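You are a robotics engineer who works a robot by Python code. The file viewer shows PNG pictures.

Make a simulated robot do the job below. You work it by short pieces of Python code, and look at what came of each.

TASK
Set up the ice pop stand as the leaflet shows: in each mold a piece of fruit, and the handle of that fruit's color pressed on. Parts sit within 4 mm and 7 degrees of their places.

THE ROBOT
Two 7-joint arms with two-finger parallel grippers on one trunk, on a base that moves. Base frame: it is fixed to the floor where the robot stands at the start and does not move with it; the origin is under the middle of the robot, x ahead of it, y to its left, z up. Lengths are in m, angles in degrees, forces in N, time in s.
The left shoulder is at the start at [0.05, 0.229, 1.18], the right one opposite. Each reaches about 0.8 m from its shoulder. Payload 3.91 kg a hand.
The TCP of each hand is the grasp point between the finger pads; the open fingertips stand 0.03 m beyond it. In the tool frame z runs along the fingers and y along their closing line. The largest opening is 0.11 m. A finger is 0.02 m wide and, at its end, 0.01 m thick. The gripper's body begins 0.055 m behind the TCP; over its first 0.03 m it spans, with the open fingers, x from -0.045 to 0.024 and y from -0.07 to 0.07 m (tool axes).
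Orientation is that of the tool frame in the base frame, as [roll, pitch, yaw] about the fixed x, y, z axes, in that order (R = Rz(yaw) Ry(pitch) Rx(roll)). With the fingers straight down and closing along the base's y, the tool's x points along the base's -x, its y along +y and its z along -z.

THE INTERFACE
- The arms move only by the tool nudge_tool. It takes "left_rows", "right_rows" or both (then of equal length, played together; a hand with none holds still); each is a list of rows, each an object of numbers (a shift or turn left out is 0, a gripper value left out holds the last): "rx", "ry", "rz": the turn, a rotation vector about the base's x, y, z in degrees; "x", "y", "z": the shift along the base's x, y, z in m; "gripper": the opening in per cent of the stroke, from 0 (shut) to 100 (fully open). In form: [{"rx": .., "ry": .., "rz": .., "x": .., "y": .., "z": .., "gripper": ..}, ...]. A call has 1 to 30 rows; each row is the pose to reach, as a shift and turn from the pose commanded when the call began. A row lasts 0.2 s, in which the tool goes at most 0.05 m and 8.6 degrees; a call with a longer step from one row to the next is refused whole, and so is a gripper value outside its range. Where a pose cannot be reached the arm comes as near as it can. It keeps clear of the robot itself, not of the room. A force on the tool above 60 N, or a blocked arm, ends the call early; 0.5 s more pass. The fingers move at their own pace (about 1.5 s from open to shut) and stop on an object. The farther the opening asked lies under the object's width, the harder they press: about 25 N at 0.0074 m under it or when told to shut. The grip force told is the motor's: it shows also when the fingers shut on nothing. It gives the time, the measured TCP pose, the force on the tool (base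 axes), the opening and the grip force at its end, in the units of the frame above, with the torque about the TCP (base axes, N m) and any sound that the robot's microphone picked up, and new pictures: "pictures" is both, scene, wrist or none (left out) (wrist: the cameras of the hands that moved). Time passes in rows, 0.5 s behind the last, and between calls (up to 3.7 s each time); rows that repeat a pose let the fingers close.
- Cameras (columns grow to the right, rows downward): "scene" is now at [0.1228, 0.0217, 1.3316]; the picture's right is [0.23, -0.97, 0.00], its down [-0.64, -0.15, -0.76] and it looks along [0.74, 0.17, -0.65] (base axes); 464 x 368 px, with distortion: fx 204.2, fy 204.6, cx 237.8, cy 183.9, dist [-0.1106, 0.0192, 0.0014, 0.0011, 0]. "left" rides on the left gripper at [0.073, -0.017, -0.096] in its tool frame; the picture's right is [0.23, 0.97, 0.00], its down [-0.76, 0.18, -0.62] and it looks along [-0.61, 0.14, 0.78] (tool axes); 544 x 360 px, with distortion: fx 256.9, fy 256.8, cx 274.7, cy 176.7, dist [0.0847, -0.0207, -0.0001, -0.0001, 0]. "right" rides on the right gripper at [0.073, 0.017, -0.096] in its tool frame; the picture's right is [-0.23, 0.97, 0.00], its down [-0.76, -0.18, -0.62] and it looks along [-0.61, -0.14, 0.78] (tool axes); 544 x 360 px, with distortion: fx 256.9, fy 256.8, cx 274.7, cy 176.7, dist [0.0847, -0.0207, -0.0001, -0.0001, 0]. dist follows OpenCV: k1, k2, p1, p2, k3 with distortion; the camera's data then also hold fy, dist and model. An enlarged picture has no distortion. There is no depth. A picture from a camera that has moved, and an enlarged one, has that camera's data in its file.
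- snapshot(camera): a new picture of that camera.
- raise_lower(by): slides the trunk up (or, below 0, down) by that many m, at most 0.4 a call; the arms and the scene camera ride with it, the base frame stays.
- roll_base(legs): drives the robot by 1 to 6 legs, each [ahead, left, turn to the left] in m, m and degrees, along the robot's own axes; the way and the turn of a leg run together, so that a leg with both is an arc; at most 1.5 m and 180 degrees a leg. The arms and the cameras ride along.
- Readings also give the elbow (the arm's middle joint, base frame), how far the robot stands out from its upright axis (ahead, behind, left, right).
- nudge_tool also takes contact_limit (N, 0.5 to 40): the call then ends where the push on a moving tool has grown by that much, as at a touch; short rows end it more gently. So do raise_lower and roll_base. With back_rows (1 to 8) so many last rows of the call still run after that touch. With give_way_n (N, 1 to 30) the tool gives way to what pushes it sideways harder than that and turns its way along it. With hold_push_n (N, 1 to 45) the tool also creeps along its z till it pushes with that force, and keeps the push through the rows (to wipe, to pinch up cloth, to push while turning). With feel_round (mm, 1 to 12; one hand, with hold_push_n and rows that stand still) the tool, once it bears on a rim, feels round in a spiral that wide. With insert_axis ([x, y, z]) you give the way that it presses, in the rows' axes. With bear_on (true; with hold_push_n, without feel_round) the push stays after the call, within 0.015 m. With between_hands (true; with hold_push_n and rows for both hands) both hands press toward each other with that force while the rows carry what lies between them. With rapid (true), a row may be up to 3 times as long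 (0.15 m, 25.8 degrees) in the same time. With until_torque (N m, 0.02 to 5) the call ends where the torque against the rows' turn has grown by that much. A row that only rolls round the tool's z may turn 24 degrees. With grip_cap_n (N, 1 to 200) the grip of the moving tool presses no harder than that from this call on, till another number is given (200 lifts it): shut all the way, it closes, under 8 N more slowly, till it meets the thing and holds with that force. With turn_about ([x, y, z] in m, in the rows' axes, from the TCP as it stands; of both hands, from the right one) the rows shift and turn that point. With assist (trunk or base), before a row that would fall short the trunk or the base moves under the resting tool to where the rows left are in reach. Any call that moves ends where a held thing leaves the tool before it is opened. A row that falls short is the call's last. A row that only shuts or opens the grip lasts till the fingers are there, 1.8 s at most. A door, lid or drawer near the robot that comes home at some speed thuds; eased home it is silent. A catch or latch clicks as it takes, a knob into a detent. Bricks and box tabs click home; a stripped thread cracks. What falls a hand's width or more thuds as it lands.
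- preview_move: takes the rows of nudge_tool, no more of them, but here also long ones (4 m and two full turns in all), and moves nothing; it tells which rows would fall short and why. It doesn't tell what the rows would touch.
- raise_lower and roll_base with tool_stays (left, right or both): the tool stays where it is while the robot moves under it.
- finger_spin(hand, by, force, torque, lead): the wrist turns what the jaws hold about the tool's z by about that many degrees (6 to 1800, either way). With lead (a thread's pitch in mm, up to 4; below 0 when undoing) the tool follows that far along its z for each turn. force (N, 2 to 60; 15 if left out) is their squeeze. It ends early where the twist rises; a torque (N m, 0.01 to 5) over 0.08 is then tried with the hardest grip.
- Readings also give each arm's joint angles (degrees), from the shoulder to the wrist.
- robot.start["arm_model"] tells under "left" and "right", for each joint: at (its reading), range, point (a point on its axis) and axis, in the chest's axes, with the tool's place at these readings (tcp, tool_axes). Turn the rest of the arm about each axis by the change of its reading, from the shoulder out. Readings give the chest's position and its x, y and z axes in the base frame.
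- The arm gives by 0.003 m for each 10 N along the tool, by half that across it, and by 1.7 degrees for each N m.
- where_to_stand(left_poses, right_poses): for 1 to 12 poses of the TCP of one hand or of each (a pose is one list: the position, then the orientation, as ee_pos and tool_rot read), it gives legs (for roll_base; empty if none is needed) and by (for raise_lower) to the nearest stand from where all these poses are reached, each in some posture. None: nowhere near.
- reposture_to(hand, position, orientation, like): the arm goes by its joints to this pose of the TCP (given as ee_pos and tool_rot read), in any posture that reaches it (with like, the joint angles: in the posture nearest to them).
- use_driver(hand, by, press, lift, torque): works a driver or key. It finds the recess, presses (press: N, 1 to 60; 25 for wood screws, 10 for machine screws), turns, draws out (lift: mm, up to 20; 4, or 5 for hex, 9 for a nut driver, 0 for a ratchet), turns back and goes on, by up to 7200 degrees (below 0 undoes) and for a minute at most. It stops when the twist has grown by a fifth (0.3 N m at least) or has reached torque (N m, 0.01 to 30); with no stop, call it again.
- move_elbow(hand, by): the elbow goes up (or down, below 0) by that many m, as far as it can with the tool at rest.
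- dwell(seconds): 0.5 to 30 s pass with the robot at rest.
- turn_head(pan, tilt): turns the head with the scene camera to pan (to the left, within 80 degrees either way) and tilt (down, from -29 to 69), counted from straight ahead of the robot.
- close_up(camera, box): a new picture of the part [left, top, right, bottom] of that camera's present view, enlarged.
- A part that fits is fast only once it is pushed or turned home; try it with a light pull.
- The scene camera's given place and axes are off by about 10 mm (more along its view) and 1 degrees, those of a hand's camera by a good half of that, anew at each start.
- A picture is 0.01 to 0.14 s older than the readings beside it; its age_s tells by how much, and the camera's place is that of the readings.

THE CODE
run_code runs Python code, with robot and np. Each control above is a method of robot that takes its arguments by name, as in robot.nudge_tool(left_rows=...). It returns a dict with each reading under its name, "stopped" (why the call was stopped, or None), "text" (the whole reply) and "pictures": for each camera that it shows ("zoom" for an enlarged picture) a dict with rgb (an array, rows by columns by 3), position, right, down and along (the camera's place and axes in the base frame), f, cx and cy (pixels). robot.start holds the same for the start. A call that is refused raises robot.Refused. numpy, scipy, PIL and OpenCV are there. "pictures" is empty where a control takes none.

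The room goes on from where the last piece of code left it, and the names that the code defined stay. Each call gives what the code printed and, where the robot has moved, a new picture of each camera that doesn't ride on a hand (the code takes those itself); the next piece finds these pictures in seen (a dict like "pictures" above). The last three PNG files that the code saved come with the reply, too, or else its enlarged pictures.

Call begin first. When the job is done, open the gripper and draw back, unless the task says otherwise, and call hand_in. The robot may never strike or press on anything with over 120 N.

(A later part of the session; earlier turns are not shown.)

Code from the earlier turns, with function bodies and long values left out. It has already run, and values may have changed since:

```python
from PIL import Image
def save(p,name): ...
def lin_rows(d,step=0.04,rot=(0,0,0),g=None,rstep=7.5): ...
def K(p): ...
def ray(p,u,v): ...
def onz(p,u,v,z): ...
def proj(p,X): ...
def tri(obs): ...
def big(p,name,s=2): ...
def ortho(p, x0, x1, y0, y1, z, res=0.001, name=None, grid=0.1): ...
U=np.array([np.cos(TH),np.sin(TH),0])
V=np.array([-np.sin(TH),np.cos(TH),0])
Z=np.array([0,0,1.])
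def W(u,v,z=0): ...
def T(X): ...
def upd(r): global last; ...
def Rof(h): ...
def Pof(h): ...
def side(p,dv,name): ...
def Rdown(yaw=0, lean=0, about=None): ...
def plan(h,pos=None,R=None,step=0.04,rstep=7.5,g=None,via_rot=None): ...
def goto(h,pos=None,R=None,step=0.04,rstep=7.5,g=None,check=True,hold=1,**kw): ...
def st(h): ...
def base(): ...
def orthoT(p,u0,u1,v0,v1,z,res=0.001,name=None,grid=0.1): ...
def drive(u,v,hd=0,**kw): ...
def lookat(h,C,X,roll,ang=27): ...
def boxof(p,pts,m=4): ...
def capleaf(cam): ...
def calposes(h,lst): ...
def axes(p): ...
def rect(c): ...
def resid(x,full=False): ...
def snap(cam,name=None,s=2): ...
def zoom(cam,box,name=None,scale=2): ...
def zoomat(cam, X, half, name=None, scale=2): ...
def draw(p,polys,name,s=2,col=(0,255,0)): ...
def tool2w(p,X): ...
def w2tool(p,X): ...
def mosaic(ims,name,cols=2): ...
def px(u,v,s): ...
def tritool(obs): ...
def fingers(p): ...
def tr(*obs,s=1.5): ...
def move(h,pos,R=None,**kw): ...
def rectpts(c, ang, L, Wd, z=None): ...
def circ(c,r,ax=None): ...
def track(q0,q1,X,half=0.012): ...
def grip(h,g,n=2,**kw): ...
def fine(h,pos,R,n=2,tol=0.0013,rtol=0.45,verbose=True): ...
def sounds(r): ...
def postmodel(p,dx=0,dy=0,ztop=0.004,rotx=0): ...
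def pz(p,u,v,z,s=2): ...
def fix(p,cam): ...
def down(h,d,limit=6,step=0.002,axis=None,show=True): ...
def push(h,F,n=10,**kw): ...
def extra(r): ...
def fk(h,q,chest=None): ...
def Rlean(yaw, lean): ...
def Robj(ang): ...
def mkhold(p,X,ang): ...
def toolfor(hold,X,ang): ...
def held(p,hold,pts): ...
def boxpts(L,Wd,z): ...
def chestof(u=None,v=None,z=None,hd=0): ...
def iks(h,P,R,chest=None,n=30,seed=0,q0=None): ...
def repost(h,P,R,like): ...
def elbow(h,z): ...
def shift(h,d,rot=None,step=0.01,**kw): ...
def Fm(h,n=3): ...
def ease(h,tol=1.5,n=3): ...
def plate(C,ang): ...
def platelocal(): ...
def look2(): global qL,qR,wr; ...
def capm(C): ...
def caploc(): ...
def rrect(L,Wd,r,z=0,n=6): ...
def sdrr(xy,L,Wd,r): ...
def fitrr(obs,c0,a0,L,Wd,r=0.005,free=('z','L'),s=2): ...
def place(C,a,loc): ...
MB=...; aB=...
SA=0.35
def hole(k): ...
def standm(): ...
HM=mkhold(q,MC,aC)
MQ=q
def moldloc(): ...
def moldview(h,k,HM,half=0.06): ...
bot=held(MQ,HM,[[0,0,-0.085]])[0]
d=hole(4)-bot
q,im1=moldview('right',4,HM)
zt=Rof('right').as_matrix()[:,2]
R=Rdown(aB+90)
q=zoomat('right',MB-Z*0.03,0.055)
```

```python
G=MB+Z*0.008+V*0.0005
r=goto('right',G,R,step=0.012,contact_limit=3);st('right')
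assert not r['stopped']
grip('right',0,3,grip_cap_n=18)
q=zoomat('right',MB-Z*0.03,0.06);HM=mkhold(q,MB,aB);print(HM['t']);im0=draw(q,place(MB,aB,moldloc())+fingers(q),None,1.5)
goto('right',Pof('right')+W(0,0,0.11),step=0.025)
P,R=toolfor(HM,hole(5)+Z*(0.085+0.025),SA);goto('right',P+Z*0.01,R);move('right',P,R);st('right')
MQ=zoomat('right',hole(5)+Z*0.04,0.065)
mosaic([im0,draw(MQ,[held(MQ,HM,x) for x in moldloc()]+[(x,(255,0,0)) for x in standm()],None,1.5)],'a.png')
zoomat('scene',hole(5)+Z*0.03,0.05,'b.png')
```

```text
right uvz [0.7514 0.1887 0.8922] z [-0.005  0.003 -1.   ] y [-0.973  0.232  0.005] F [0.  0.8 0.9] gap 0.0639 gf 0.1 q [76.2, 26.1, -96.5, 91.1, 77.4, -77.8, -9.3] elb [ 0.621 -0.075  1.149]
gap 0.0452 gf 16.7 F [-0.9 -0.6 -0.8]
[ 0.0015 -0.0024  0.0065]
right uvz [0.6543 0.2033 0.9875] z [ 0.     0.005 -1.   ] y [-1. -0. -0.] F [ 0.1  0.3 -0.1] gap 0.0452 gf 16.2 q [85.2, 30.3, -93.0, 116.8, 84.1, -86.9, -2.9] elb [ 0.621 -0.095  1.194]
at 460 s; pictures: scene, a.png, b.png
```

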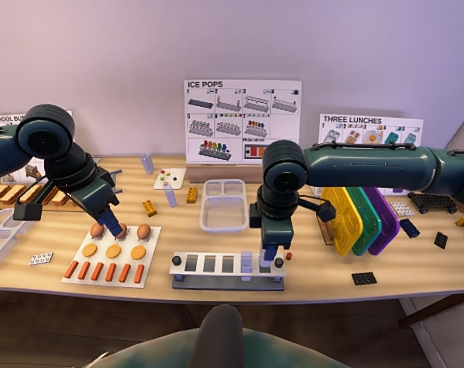

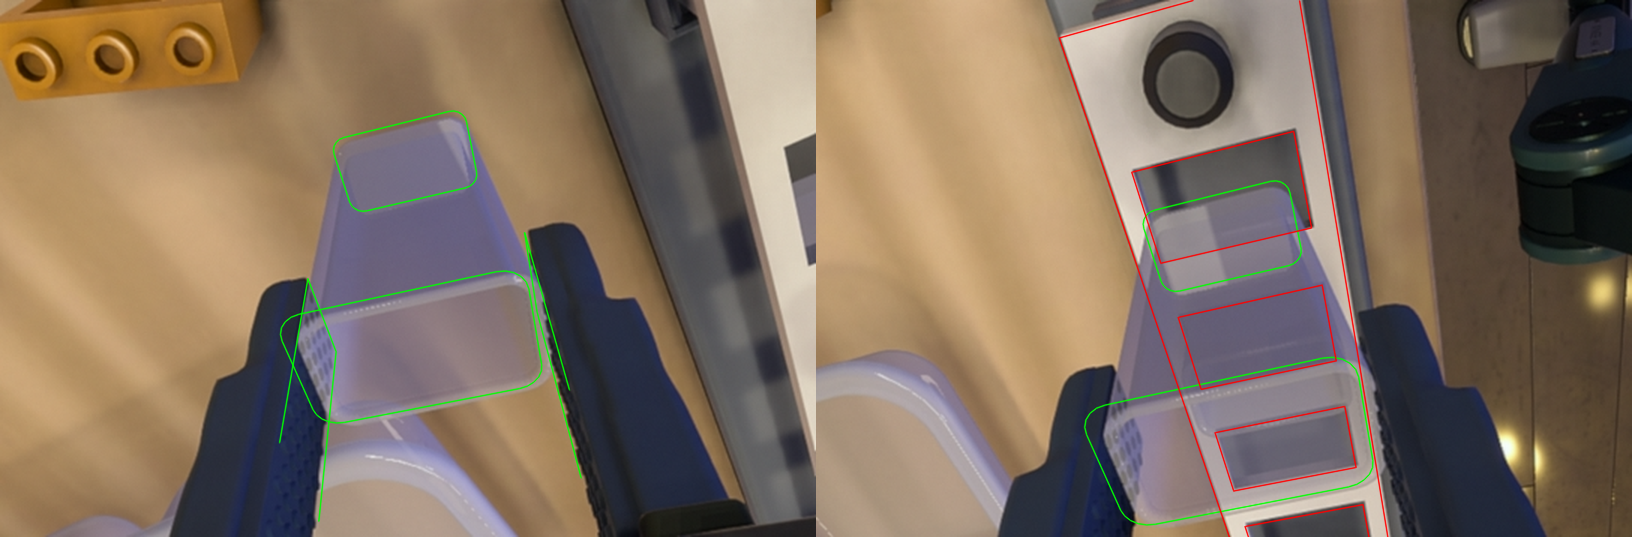

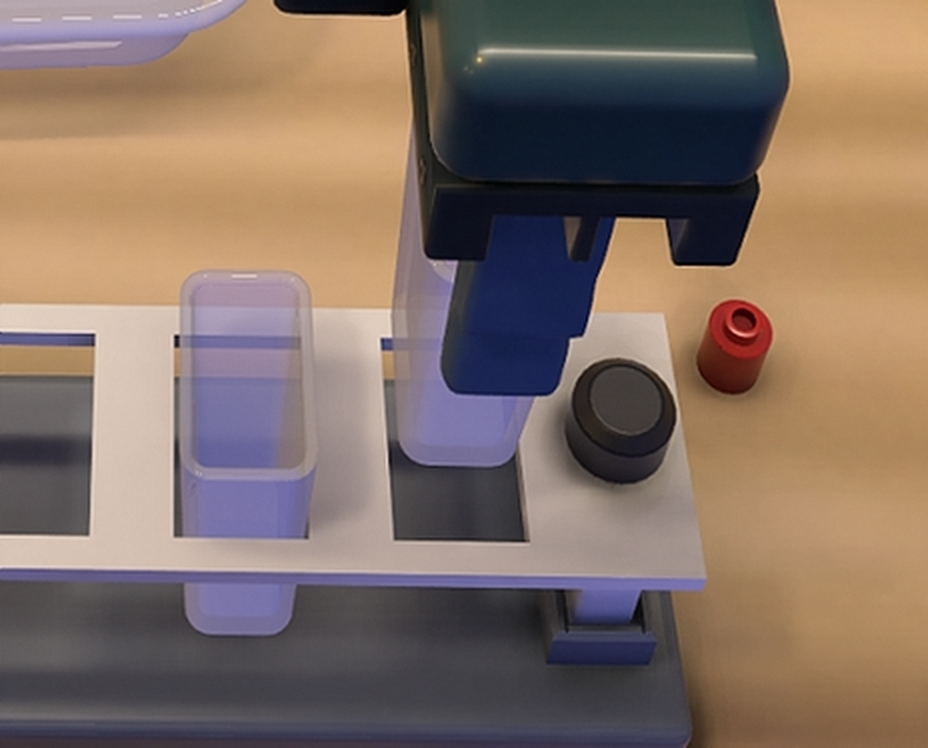

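```python
HM['t']=np.array([0.001,-0.0007,0.0065])
def insert_mold(h,k,HM,MQ):
    mid=held(MQ,HM,[[0,0,-0.06]])[0];bot=held(MQ,HM,[[0,0,-0.085]])[0];d=hole(k)-mid;d[2]=0;print(T(d))
    shift(h,d-Z*(bot[2]-0.882))
    r=down(h,0.03,3,step=0.004)
    q,im1=moldview(h,k,HM);print(T(held(q,HM,[[0,0,-0.085],[0,0,0]])))
    if r['stopped']: Image.fromarray(im1).save('a.png');return False
    d=hole(k)-held(q,HM,[[0,0,-0.04]])[0];d[2]=0;print(T(d))
    r=goto(h,Pof(h)+d*0.7-Z*0.01,step=0.004,contact_limit=4)
    r=down(h,0.035,5,step=0.003)
    q,im2=moldview(h,k,HM);X=held(q,HM,[[0,0,-0.085],[0,0,0]]);print(T(X));mosaic([im1,im2],'a.png')
    return X[0][2]<0.82
ok=insert_mold('right',5,HM,MQ);print(ok)
if ok:
    grip('right',54);goto('right',Pof('right')+Z*0.06,step=0.015);goto('right',W(0.68,0.10,1.06),Rdown(30))
zoomat('scene',hole(4),0.06,'b.png')
```

```text
[ 0.0011 -0.0011  0.    ]
down: None [0.6559 0.2029 0.9443] F [ 0.2  0.3 -0.4] M [ 0.04 -0.01  0.  ] []
[[0.6564 0.2021 0.8527]
 [0.6561 0.2021 0.9377]]
[-0.0004 -0.0004  0.    ]
down: stopped in row 12 (right hand): the force on the tool changed by as much as was asked; the commanded pose now lies on the row's line, as far along as the tool got [0.6561 0.2031 0.9073] F [ 0.6 -0.3  1.2] M [-0.01 -0.04  0.04] []
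[[0.6565 0.2019 0.8155]
 [0.6561 0.2019 0.9005]]
True
gap 0.0593 gf 0.0 F [ 0.   0.  -0.2]
at 471 s; pictures: scene, a.png, b.png
```

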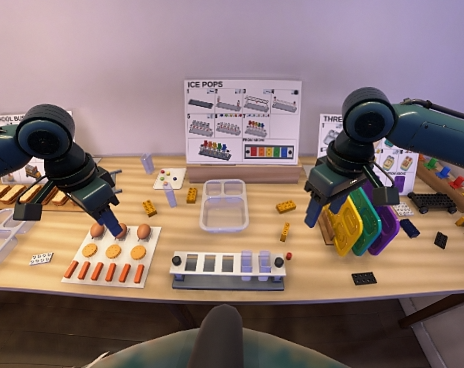

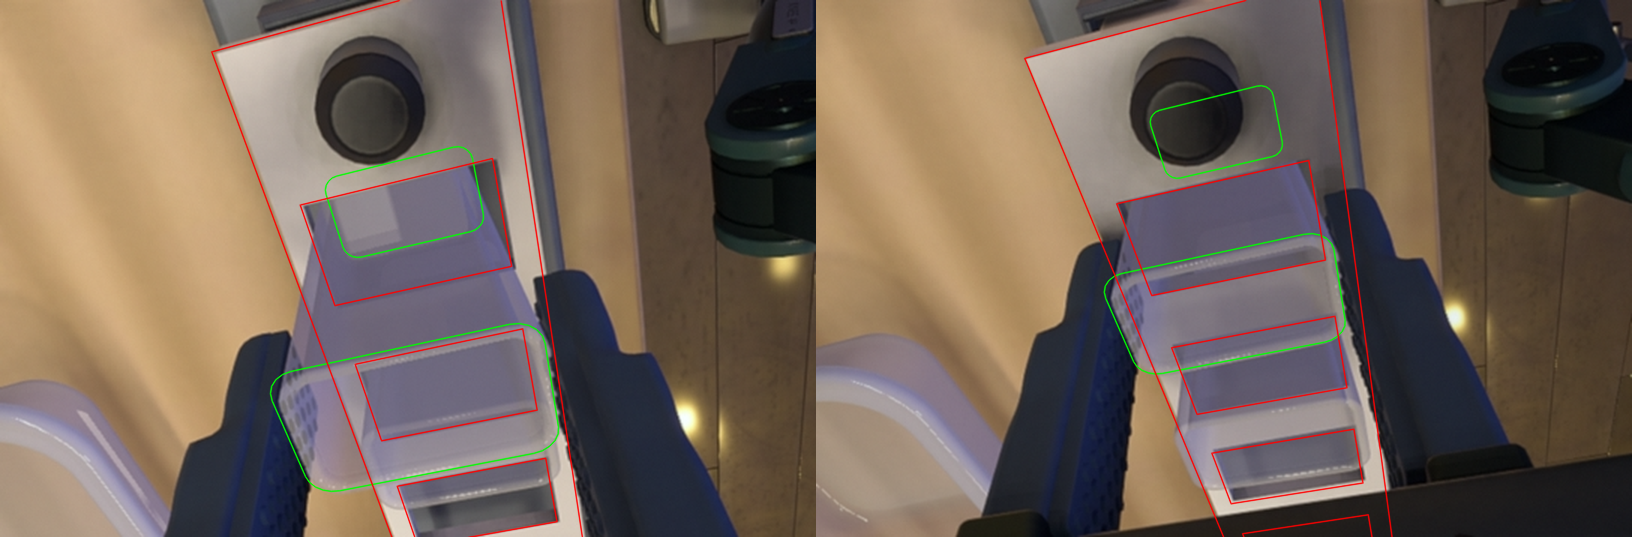

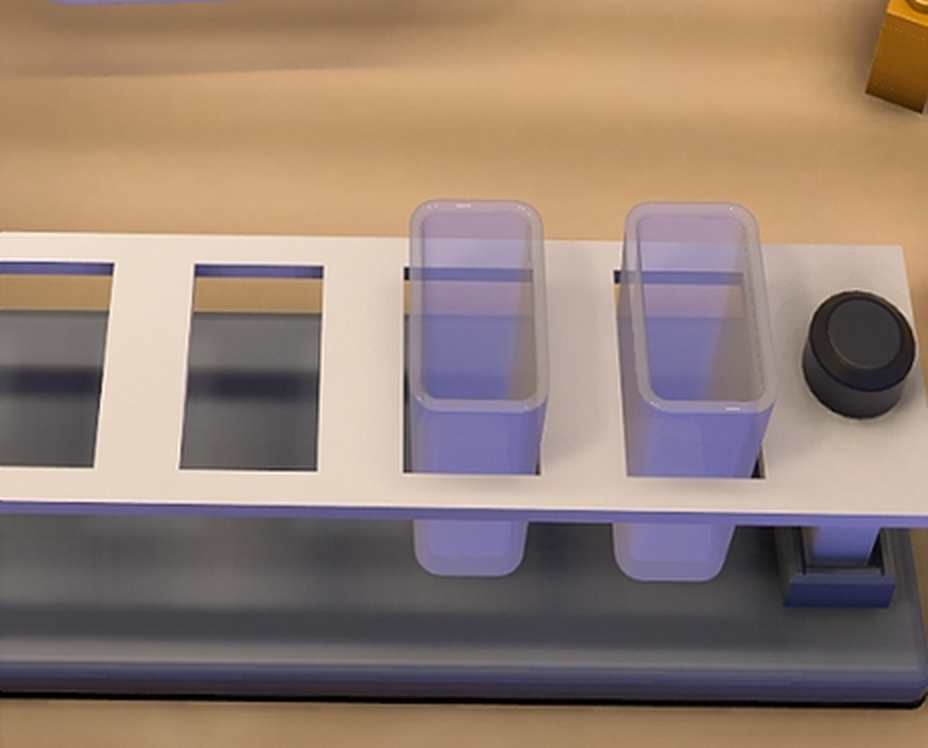

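```python
MDs=zoomat('scene',W(0.90,0.51,0.85),0.05);MAs=zoomat('scene',W(1.11,0.655,0.85),0.05)
mosaic([draw(q,[],None,2) for q in(MDs,MAs)],'a.png');st('left')
```

```text
left uvz [0.6489 0.5306 1.0491] z [ 0.008 -0.    -1.   ] y [0.492 0.87  0.003] F [ 0.2  0.3 -0.3] gap 0.039 gf 0.0 q [76.4, 65.6, -70.1, 126.4, 89.6, -99.2, 30.0] elb [0.485 0.777 1.191]
at 471 s; pictures: a.png
```

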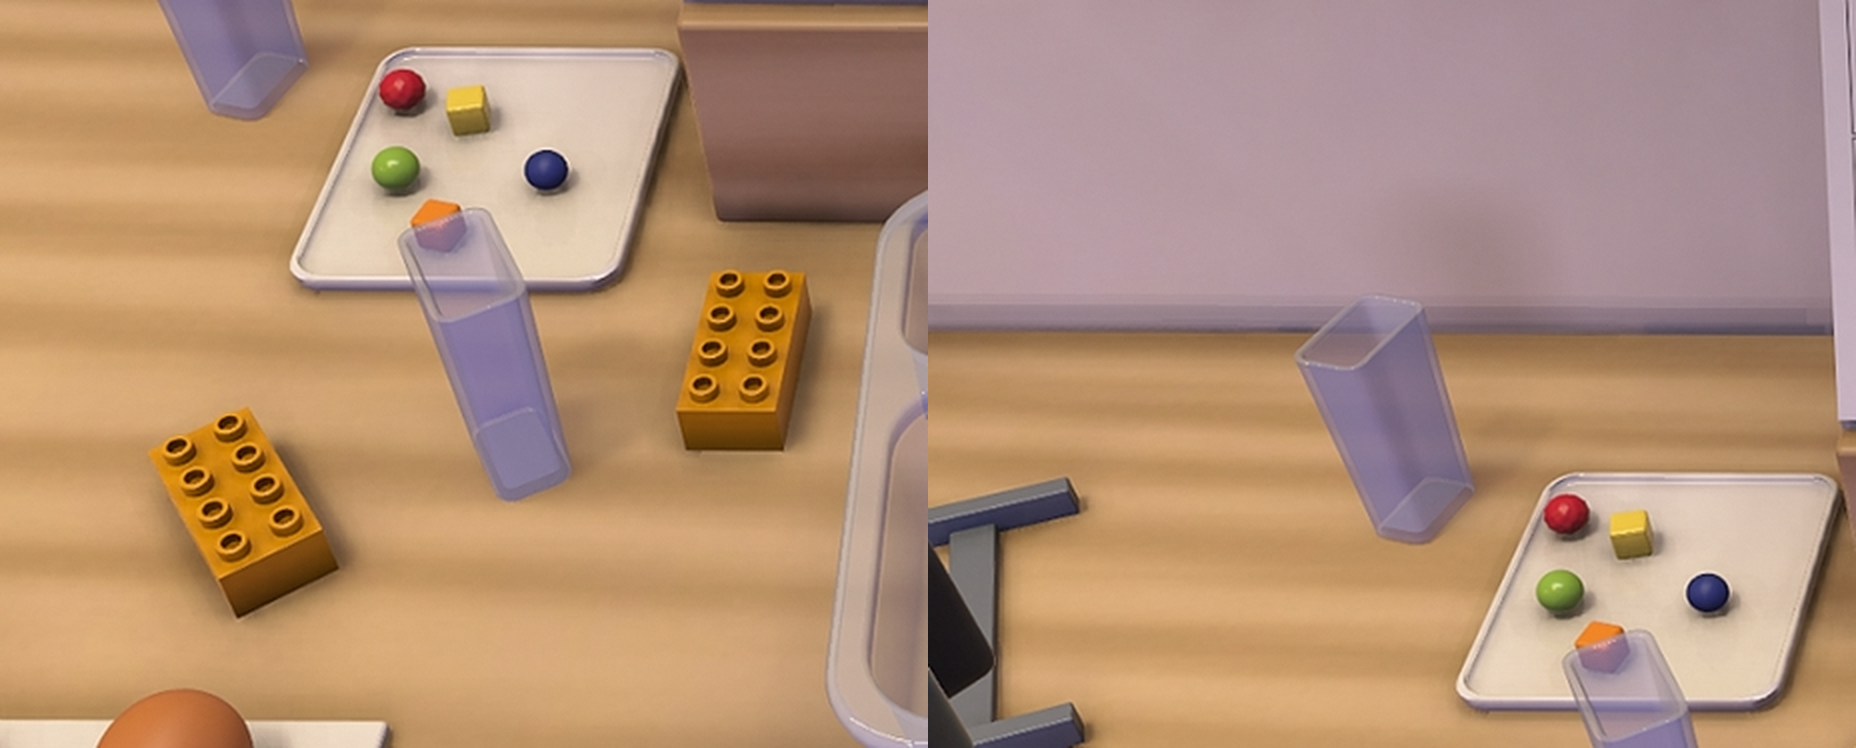

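```python
MD,aD=fitrr([(MDs,[(440,215),(465,208),(500,235),(520,275),(500,305),(460,320),(425,300),(404,255)])],W(0.9,0.51,0.8865),30,0.046,0.028,free=())
MA,aA=fitrr([(MAs,[(u-928,v) for u,v in[(1385,296),(1408,300),(1405,325),(1375,353),(1340,368),(1315,364),(1320,333),(1350,305)]])],W(1.11,0.655,0.8865),-10,0.046,0.028,free=())
drive(0.36,0.27)
grip('left',58)
R=Rdown(aD-90)
goto('left',MD+Z*0.13-U*0.03,R);move('left',MD+Z*0.06,R);st('left')
MD1=zoomat('left',MD-Z*0.03,0.055);draw(MD1,place(MD,aD,moldloc())+fingers(MD1),'a.png')
```

```text
fit [0.9131 0.5125 0.8865] ang 32.0 L,W [46. 28.] rms 0.60
fit [1.0965 0.6595 0.8865] ang -14.3 L,W [46. 28.] rms 0.68
base uv [0.3612 0.2686] hd 0.1 chest z 1.2175 out [0.437, 0.295, 0.569, 0.512]
gap 0.0639 gf 0.1 F [0.8 0.2 0.1]
err [-0.0016 -0.0004  0.0039]
err [ 0.0016 -0.0005 -0.0026]
left uvz [0.9138 0.5129 0.9466] z [ 0.001 -0.005 -1.   ] y [ 0.849  0.528 -0.002] F [-1.   1.   0.1] gap 0.0639 gf 0.1 q [73.8, 37.7, -77.5, 74.8, 77.3, -88.7, -22.3] elb [0.657 0.673 1.147]
at 477 s; pictures: scene, a.png
```

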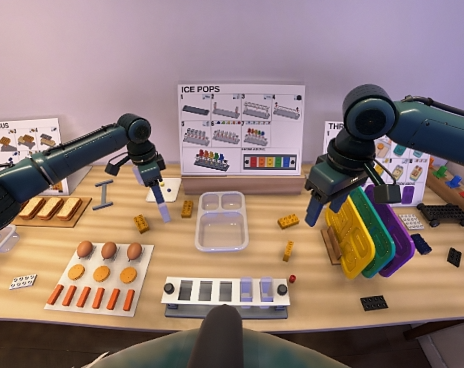

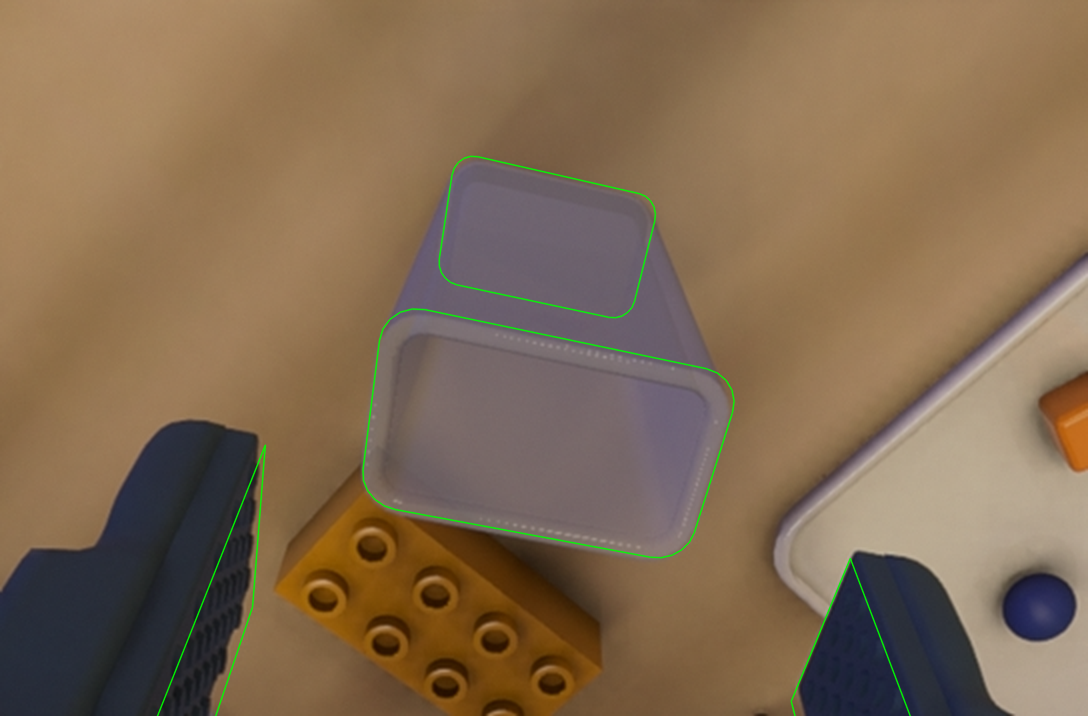

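```python
G=MD+Z*0.008
r=goto('left',G,R,step=0.012,contact_limit=3);fine('left',G,R,n=1);st('left')
assert not r['stopped']
grip('left',0,3,grip_cap_n=18)
q=zoomat('left',MD-Z*0.03,0.06);HM=mkhold(q,MD,aD);print(HM['t']);HM['t'][1]*=0.3;im0=draw(q,place(MD,aD,moldloc())+fingers(q),None,1.5)
goto('left',Pof('left')+W(0,0,0.12),step=0.025)
drive(0.30,0.27)
P,R=toolfor(HM,hole(1)+Z*(0.085+0.025),SA);goto('left',P+Z*0.02,R);move('left',P,R);st('left')
MQ=zoomat('left',hole(1)+Z*0.04,0.065)
mosaic([im0,draw(MQ,[held(MQ,HM,x) for x in moldloc()]+[(x,(255,0,0)) for x in standm()],None,1.5)],'a.png')
```

```text
err [-0.002   0.0018 -0.0021]
 fine [ 2.  -1.8  2.1] [-0.28  0.06  0.18]
 fine end [ 0.  -0.   0.3] [-0.17 -0.11  0.18]
left uvz [0.913  0.5125 0.8942] z [-0.002  0.003 -1.   ] y [0.85  0.527 0.   ] F [0.1 1.3 0. ] gap 0.0639 gf 0.1 q [69.1, 35.7, -78.7, 71.4, 74.2, -83.6, -23.3] elb [0.659 0.664 1.123]
gap 0.0452 gf 15.1 F [-0.1 -0.7 -0.4]
[0.0012 0.0004 0.009 ]
err [-0.0021 -0.0024  0.0008]
base uv [0.3026 0.2726] hd -0.1 chest z 1.216 out [0.61, 0.295, 0.477, 0.512]
left uvz [0.6547 0.3846 0.9909] z [-0.009 -0.004 -1.   ] y [ 1.     0.012 -0.009] F [ 0.5 -0.3  0. ] gap 0.0452 gf 15.3 q [73.3, 37.8, -78.4, 121.9, 80.0, -97.7, -7.2] elb [0.595 0.677 1.143]
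at 488 s; pictures: scene, a.png
```

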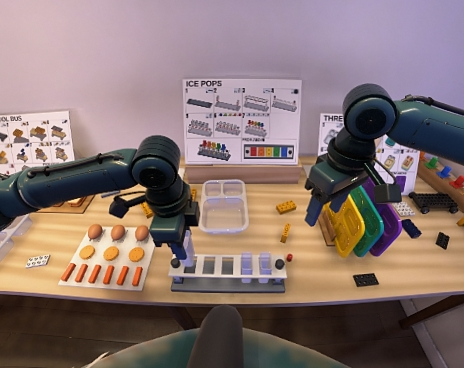

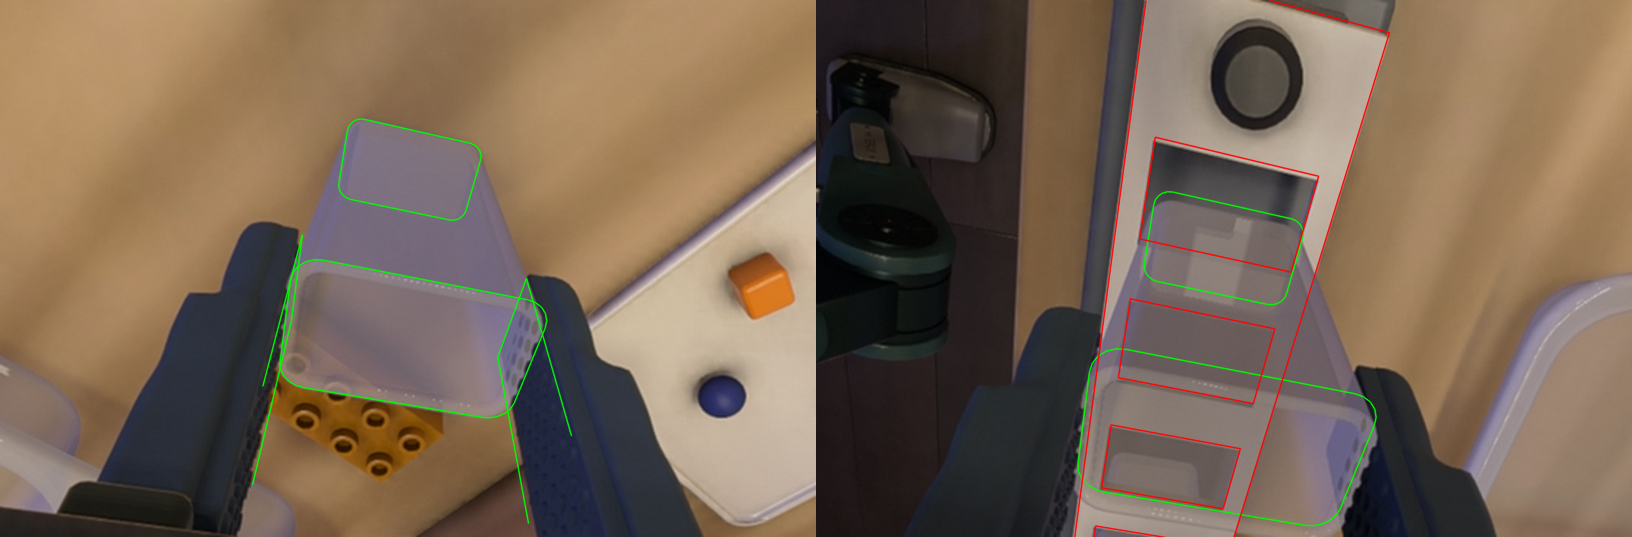

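```python
q=zoomat('left',held(snap('left'),HM,[[0,0,-0.03]])[0],0.05);draw(q,[held(q,HM,x) for x in moldloc()],'a.png');MQ=q
q2=zoomat('scene',hole(1)+Z*0.06,0.05);draw(q2,[held(q,HM,x) for x in moldloc()],'b.png')
```

```text
at 488 s; pictures: a.png, b.png
```

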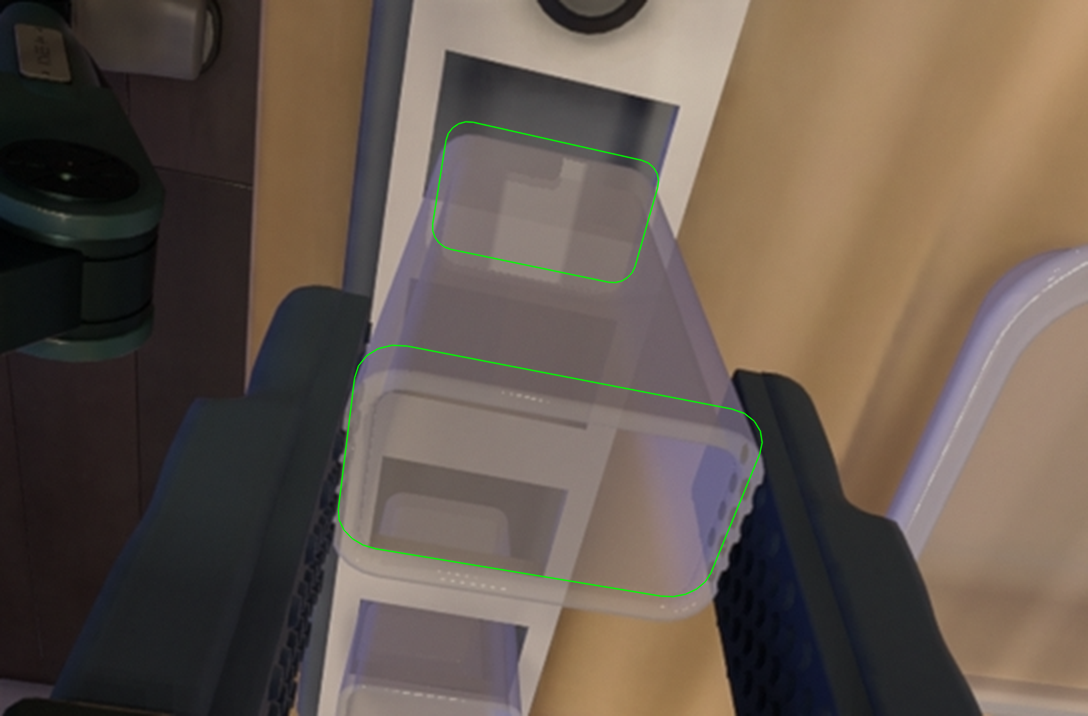

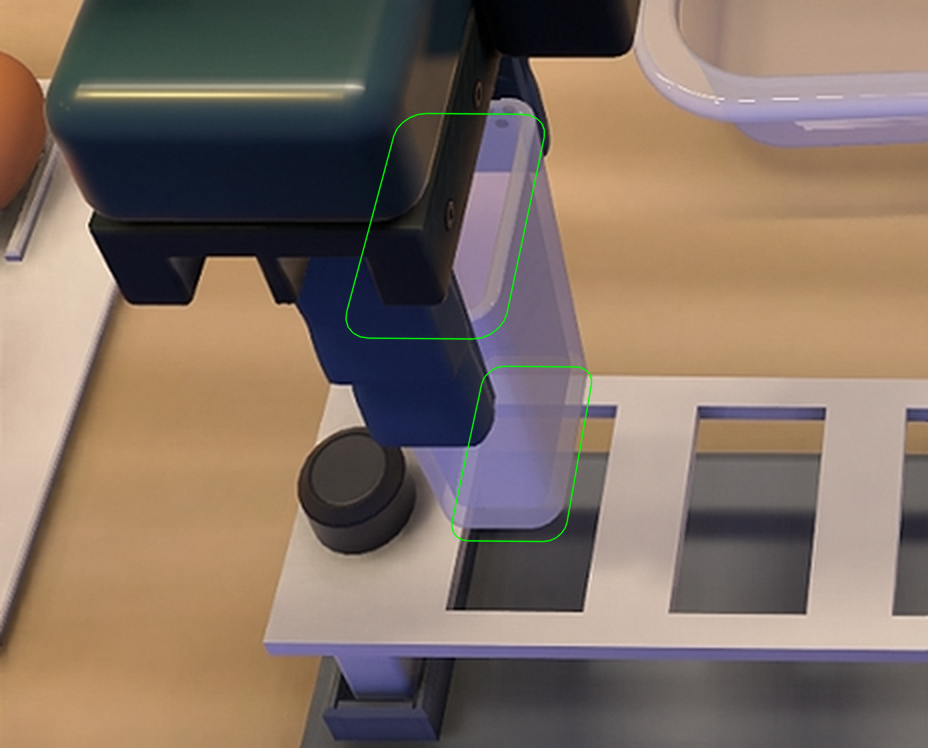

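```python
HM['t']=np.array([0.001,0.0,0.0037])
ok=insert_mold('left',1,HM,MQ);print(ok)
if ok:
    grip('left',54);goto('left',Pof('left')+Z*0.06,step=0.015);goto('left',W(0.68,0.50,1.06),Rdown(-30))
zoomat('scene',hole(2),0.06,'b.png')
```

```text
[0.0004 0.0025 0.    ]
down: None [0.6568 0.3869 0.9387] F [-0.4 -0.5  0.3] M [-0.01 -0.01  0.05] []
[[0.6557 0.387  0.8509]
 [0.6563 0.3871 0.9359]]
[-0.0013 -0.0014  0.    ]
down: stopped in row 11 (left hand): the force on the tool changed by as much as was asked; the commanded pose now lies on the row's line, as far along as the tool got [0.6544 0.3851 0.904 ] F [-0.4 -0.   1.2] M [-0.01  0.02  0.02] []
[[0.6552 0.3852 0.816 ]
 [0.6558 0.3851 0.901 ]]
True
gap 0.0591 gf 0.0 F [-0.7 -0.5 -0.2]
err [-0.0002  0.002  -0.0023]
at 500 s; pictures: scene, a.png, b.png
```

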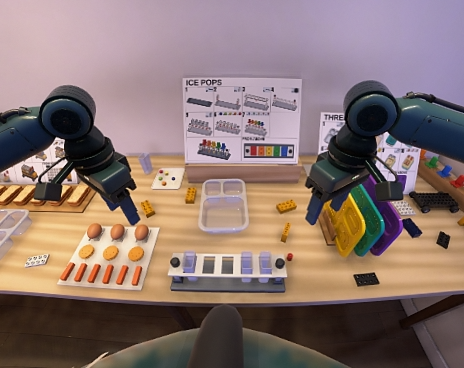

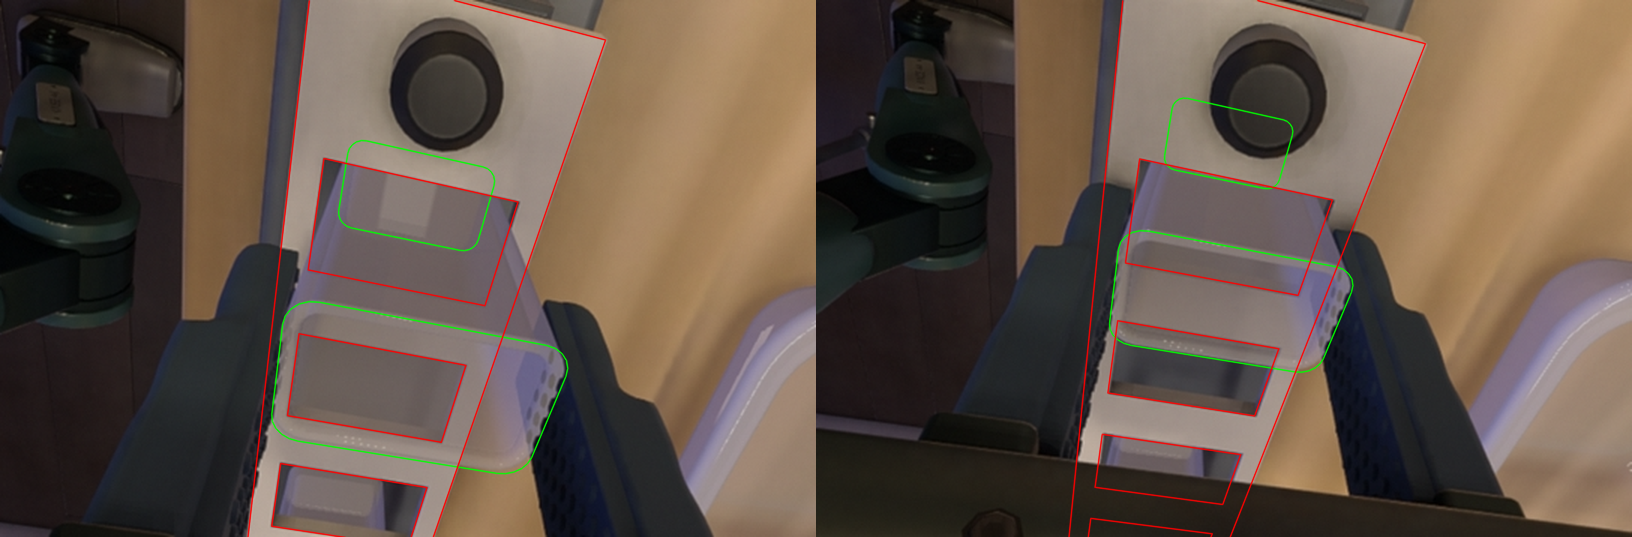

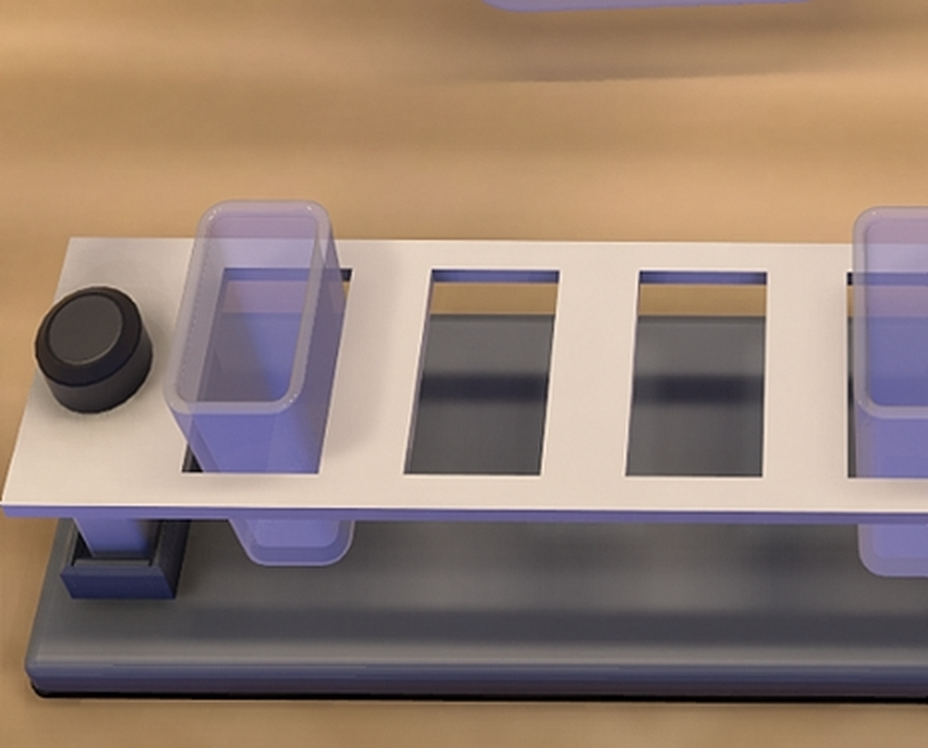

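```python
goto('right',W(0.66,0.06,1.08),Rdown(0))
drive(0.30,0.42);drive(0.425,0.42)
grip('left',42)
R=Rlean(aA,25);zt=R.as_matrix()[:,2]
G=MA-Z*0.005-zt*0.017
goto('left',G-zt*0.15,R);move('left',G-zt*0.06,R);st('left')
MA1=zoomat('left',MA-Z*0.03,0.06);draw(MA1,place(MA,aA,moldloc())+fingers(MA1),'a.png')
FR1=zoomat('left',W(1.06,0.56,0.81),0.06,'b.png')
```

```text
base uv [0.2936 0.4241] hd 0.0 chest z 1.2122 out [0.43, 0.295, 0.546, 0.542]
STOPPED stopped in leg 1: the robot was blocked (the scanner: something stands in the base's way); the commanded pose is now the measured one
base uv [0.3321 0.4205] hd 0.3 chest z 1.2119 out [0.43, 0.295, 0.547, 0.541]
gap 0.046 gf 0.0 F [-0.2  0.9  0.1]
left uvz [1.0654 0.6676 0.9513] z [ 0.411 -0.105 -0.906] y [0.25  0.968 0.002] F [-0.6  0.2  0.8] gap 0.046 gf 0.1 q [77.7, 11.2, -63.6, 17.2, 68.8, -60.7, -11.8] elb [0.688 0.693 1.156]
at 511 s; pictures: scene, a.png, b.png
```

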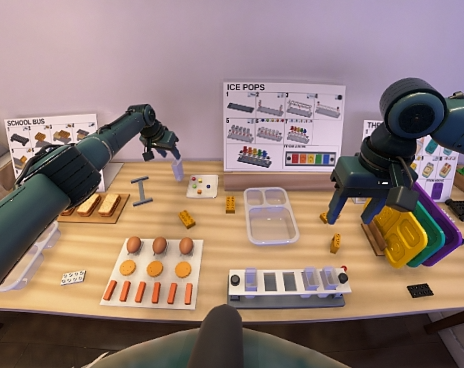

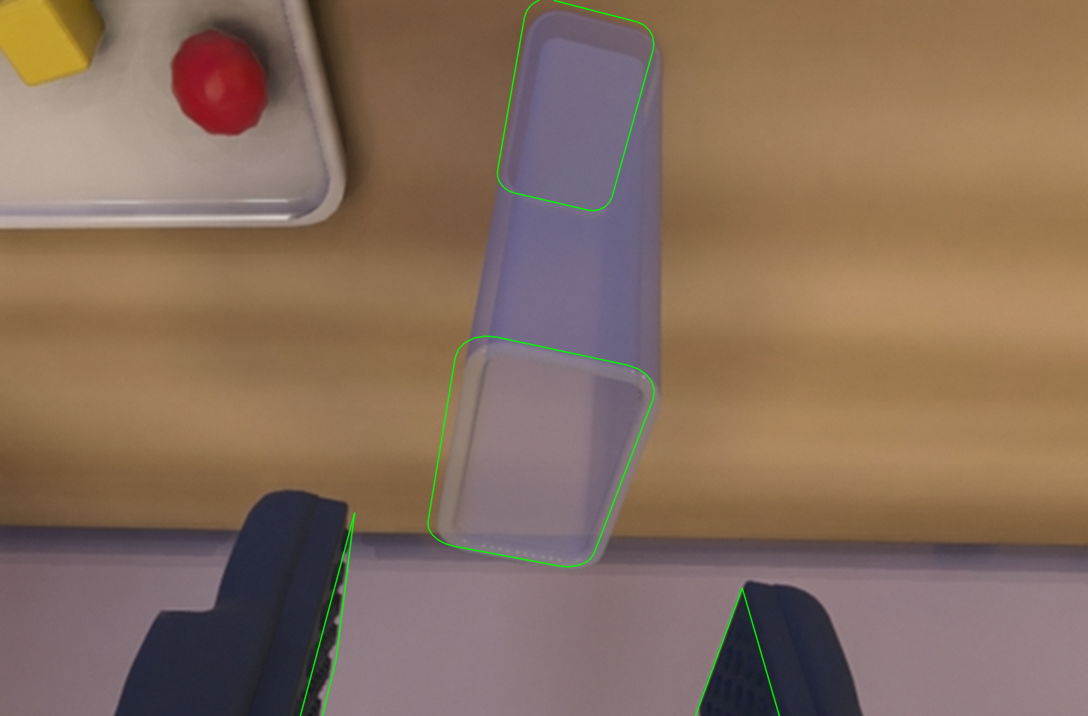

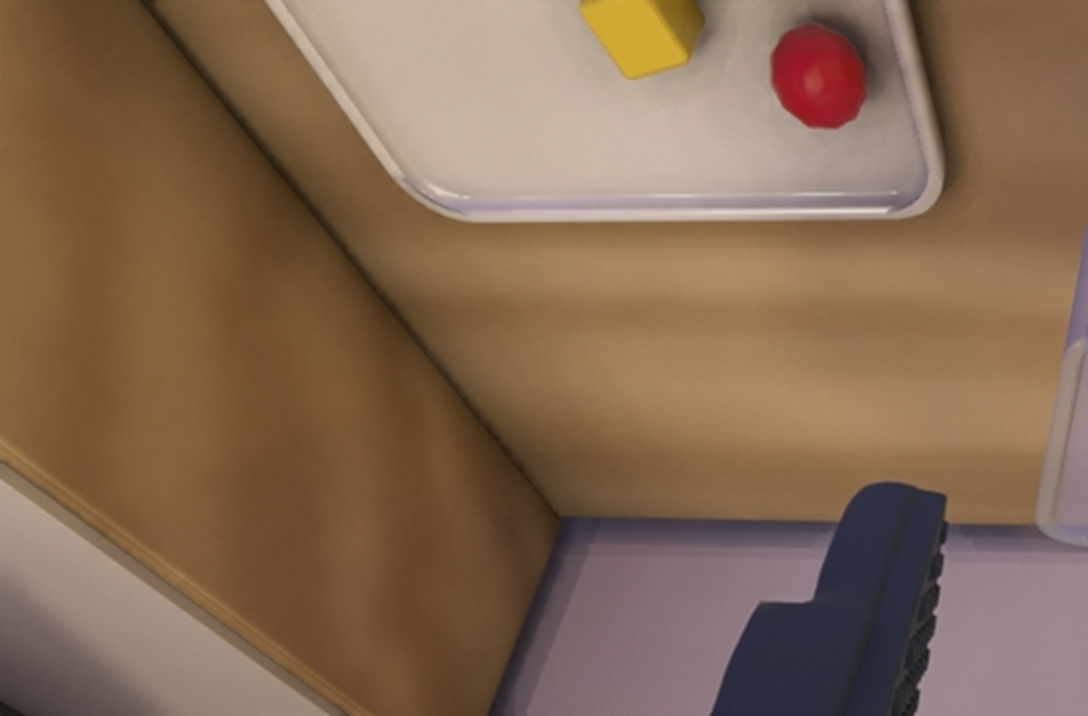

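```python
MA,aA=fitrr([(MA1,[(520,344),(600,361),(655,430),(622,520),(550,566),(480,552),(443,480),(458,390)])],MA,aA,0.046,0.028,free=())
goto('left',W(0.90,0.68,1.06),R);goto('left',W(0.78,0.72,1.08),R);st('left')
goto('right',W(0.68,0.20,1.10),Rdown(0))
drive(0.32,0.19);drive(0.45,0.19);st('left');st('right')
```

```text
fit [1.0973 0.6611 0.8865] ang -13.8 L,W [46. 28.] rms 0.35
err [-0.0006  0.0001  0.0037]
left uvz [0.7794 0.7201 1.0837] z [ 0.41  -0.101 -0.906] y [0.243 0.97  0.002] F [ 0.3 -0.8 -0.7] gap 0.046 gf 0.0 q [71.1, 73.5, -60.0, 122.2, 78.2, -81.7, 32.9] elb [0.488 0.942 1.19 ]
base uv [0.3216 0.186 ] hd 0.2 chest z 1.2134 out [0.471, 0.295, 0.589, 0.55]
base uv [0.4475 0.1901] hd 0.0 chest z 1.2121 out [0.472, 0.295, 0.589, 0.55]
left uvz [0.8927 0.4907 1.0834] z [ 0.41  -0.103 -0.906] y [ 0.244  0.97  -0.   ] F [ 0.1 -0.4  1.4] gap 0.046 gf 0.1 q [71.2, 73.4, -60.1, 122.1, 78.2, -81.8, 32.9] elb [0.602 0.715 1.188]
right uvz [ 0.7905 -0.0282  1.0986] z [ 0.     0.002 -1.   ] y [0.    1.    0.002] F [ 0.1 -0.6 -0.8] gap 0.0593 gf 0.1 q [96.0, 60.5, -80.1, 128.5, 101.9, -99.8, 69.2] elb [ 0.669 -0.299  1.231]
at 519 s; pictures: scene
```

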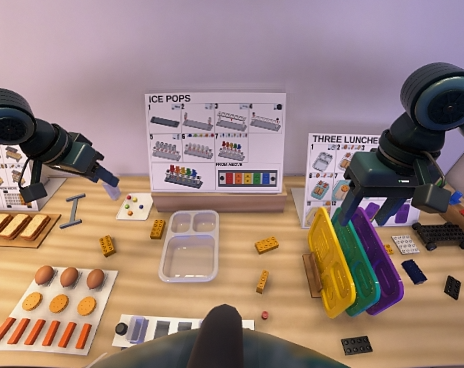

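```python
R=Rlean(aA,25);zt=R.as_matrix()[:,2]
G=MA-Z*0.005-zt*0.017
goto('left',W(0.98,0.66,1.04),R);move('left',G-zt*0.05,R);st('left')
print(robot.preview_move(left_rows=plan('left',G,R))['text'])
MA1=zoomat('left',MA-Z*0.03,0.06);draw(MA1,place(MA,aA,moldloc())+fingers(MA1),'a.png')
```

```text
err [-0.0045 -0.0017 -0.002 ]
left uvz [1.0695 0.6695 0.9422] z [ 0.407 -0.109 -0.907] y [ 0.246  0.969 -0.006] F [-0.3  0.   0.1] gap 0.046 gf 0.0 q [67.1, 50.8, -63.8, 49.5, 82.9, -63.5, -20.6] elb [0.693 0.65  1.137]
every row is in reach
at 523 s; pictures: scene, a.png
```

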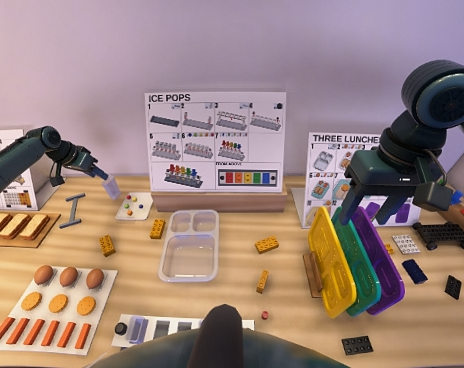

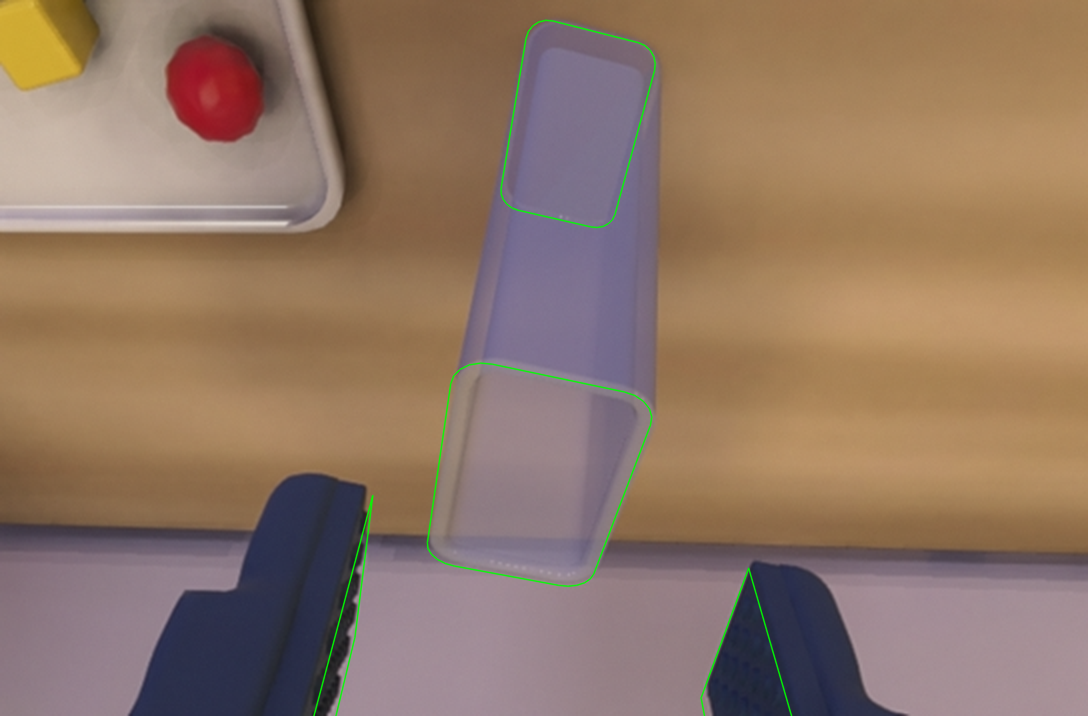

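```python
G=MA-Z*0.004-zt*0.017+V*0.0005
r=goto('left',G,R,step=0.012,contact_limit=3);fine('left',G,R,n=1);st('left')
assert not r['stopped']
grip('left',0,3,grip_cap_n=18)
q=zoomat('left',MA-Z*0.03,0.06);HM=mkhold(q,MA,aA);print(HM['t']);HM['t'][1]*=0.3;im0=draw(q,place(MA,aA,moldloc())+fingers(q),None,1.5)
goto('left',Pof('left')+W(-0.02,0,0.08),step=0.025);goto('left',W(0.92,0.55,1.04))
drive(0.25,0.25)
P,R=toolfor(HM,hole(2)+Z*(0.085+0.045),SA);goto('left',P+Z*0.02,R);move('left',P-Z*0.015,R);st('left')
MQ=zoomat('left',hole(2)+Z*0.045,0.07)
mosaic([im0,draw(MQ,[held(MQ,HM,x) for x in moldloc()]+[(x,(255,0,0)) for x in standm()],None,1.5)],'a.png')
```

```text
fine [-0.1 -0.5 -0.8] [-0.16 -0.27 -0.01]
left uvz [1.0904 0.6639 0.8987] z [ 0.406 -0.098 -0.909] y [0.238 0.971 0.002] F [ 0.3 -0.6 -0.2] gap 0.046 gf 0.1 q [66.2, 42.0, -63.1, 35.1, 82.6, -59.2, -27.3] elb [0.727 0.614 1.12 ]
gap 0.0268 gf 15.0 F [ 0.3  0.7 -0.8]
[-0.0004 -0.0013  0.0147]
base uv [0.2434 0.2535] hd 0.2 chest z 1.2138 out [0.496, 0.295, 0.592, 0.55]
left uvz [0.6483 0.3411 1.0002] z [ 0.418  0.007 -0.909] y [-0.01   1.     0.003] F [ 0.3 -0.2 -0.1] gap 0.0268 gf 15.3 q [70.0, 32.9, -77.8, 125.8, 51.9, -99.8, 85.7] elb [0.548 0.638 1.121]
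at 537 s; pictures: scene, a.png
```

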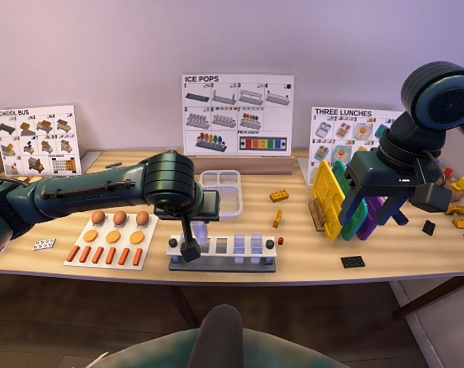

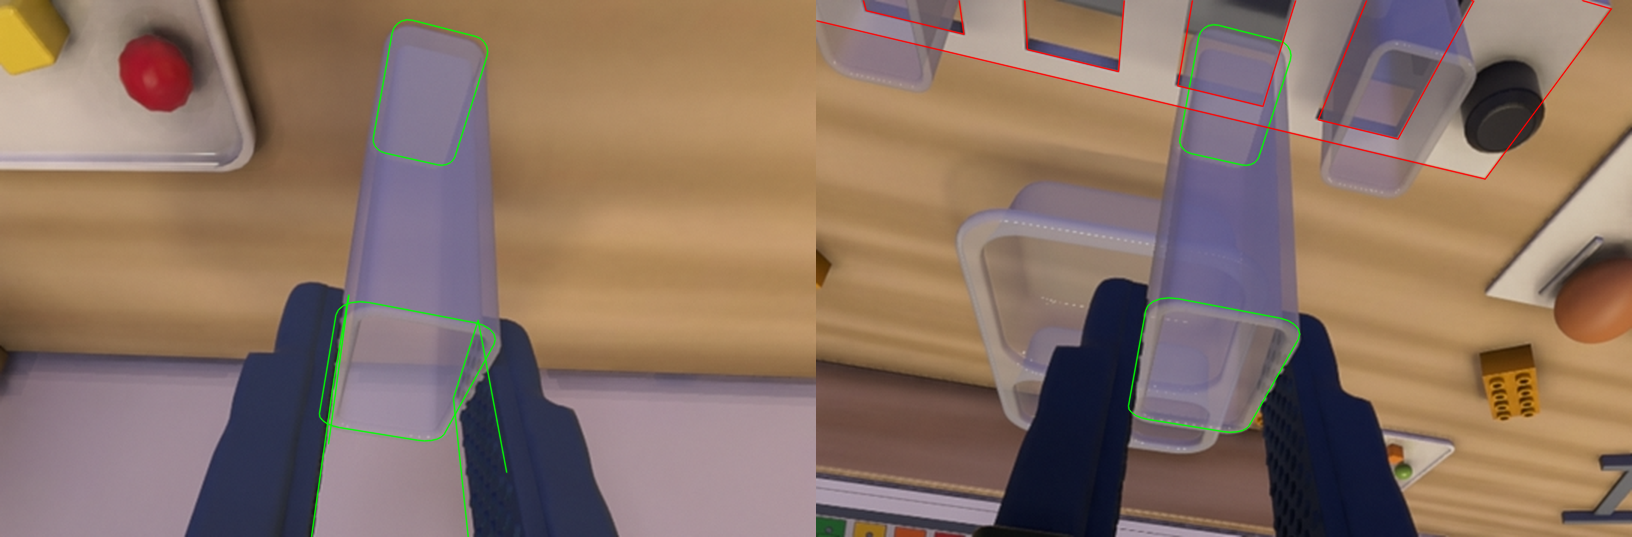

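```python
ok=insert_mold('left',2,HM,MQ);print(ok)
if ok:
    grip('left',31);goto('left',Pof('left')+Z*0.05-U*0.005,step=0.012);goto('left',W(0.64,0.44,1.08),Rdown(0))
zoomat('scene',hole(3),0.11,'b.png');st('left')
```

```text
[-0.0011 -0.0005  0.    ]
down: None [0.6497 0.3391 0.9499] F [ 0.2 -0.9 -0.3] M [ 0.01  0.03 -0.02] []
[[0.6544 0.3389 0.8524]
 [0.6546 0.3388 0.9374]]
[0.0005 0.0009 0.    ]
down: stopped in row 11 (left hand): the force on the tool changed by as much as was asked; the commanded pose now lies on the row's line, as far along as the tool got [0.6487 0.3401 0.912 ] F [-0.2 -0.2  0.5] M [ 0.06 -0.01  0.03] []
[[0.6548 0.3389 0.8152]
 [0.6549 0.3388 0.9002]]
True
gap 0.034 gf 0.0 F [0.4 0.2 0. ]
left uvz [0.6402 0.4418 1.0809] z [-0.003 -0.002 -1.   ] y [-0.     1.    -0.002] F [ 0.6  0.4 -0.3] gap 0.034 gf 0.1 q [83.3, 48.8, -71.8, 116.7, 92.3, -103.7, 67.2] elb [0.51  0.703 1.198]
at 547 s; pictures: scene, a.png, b.png
```

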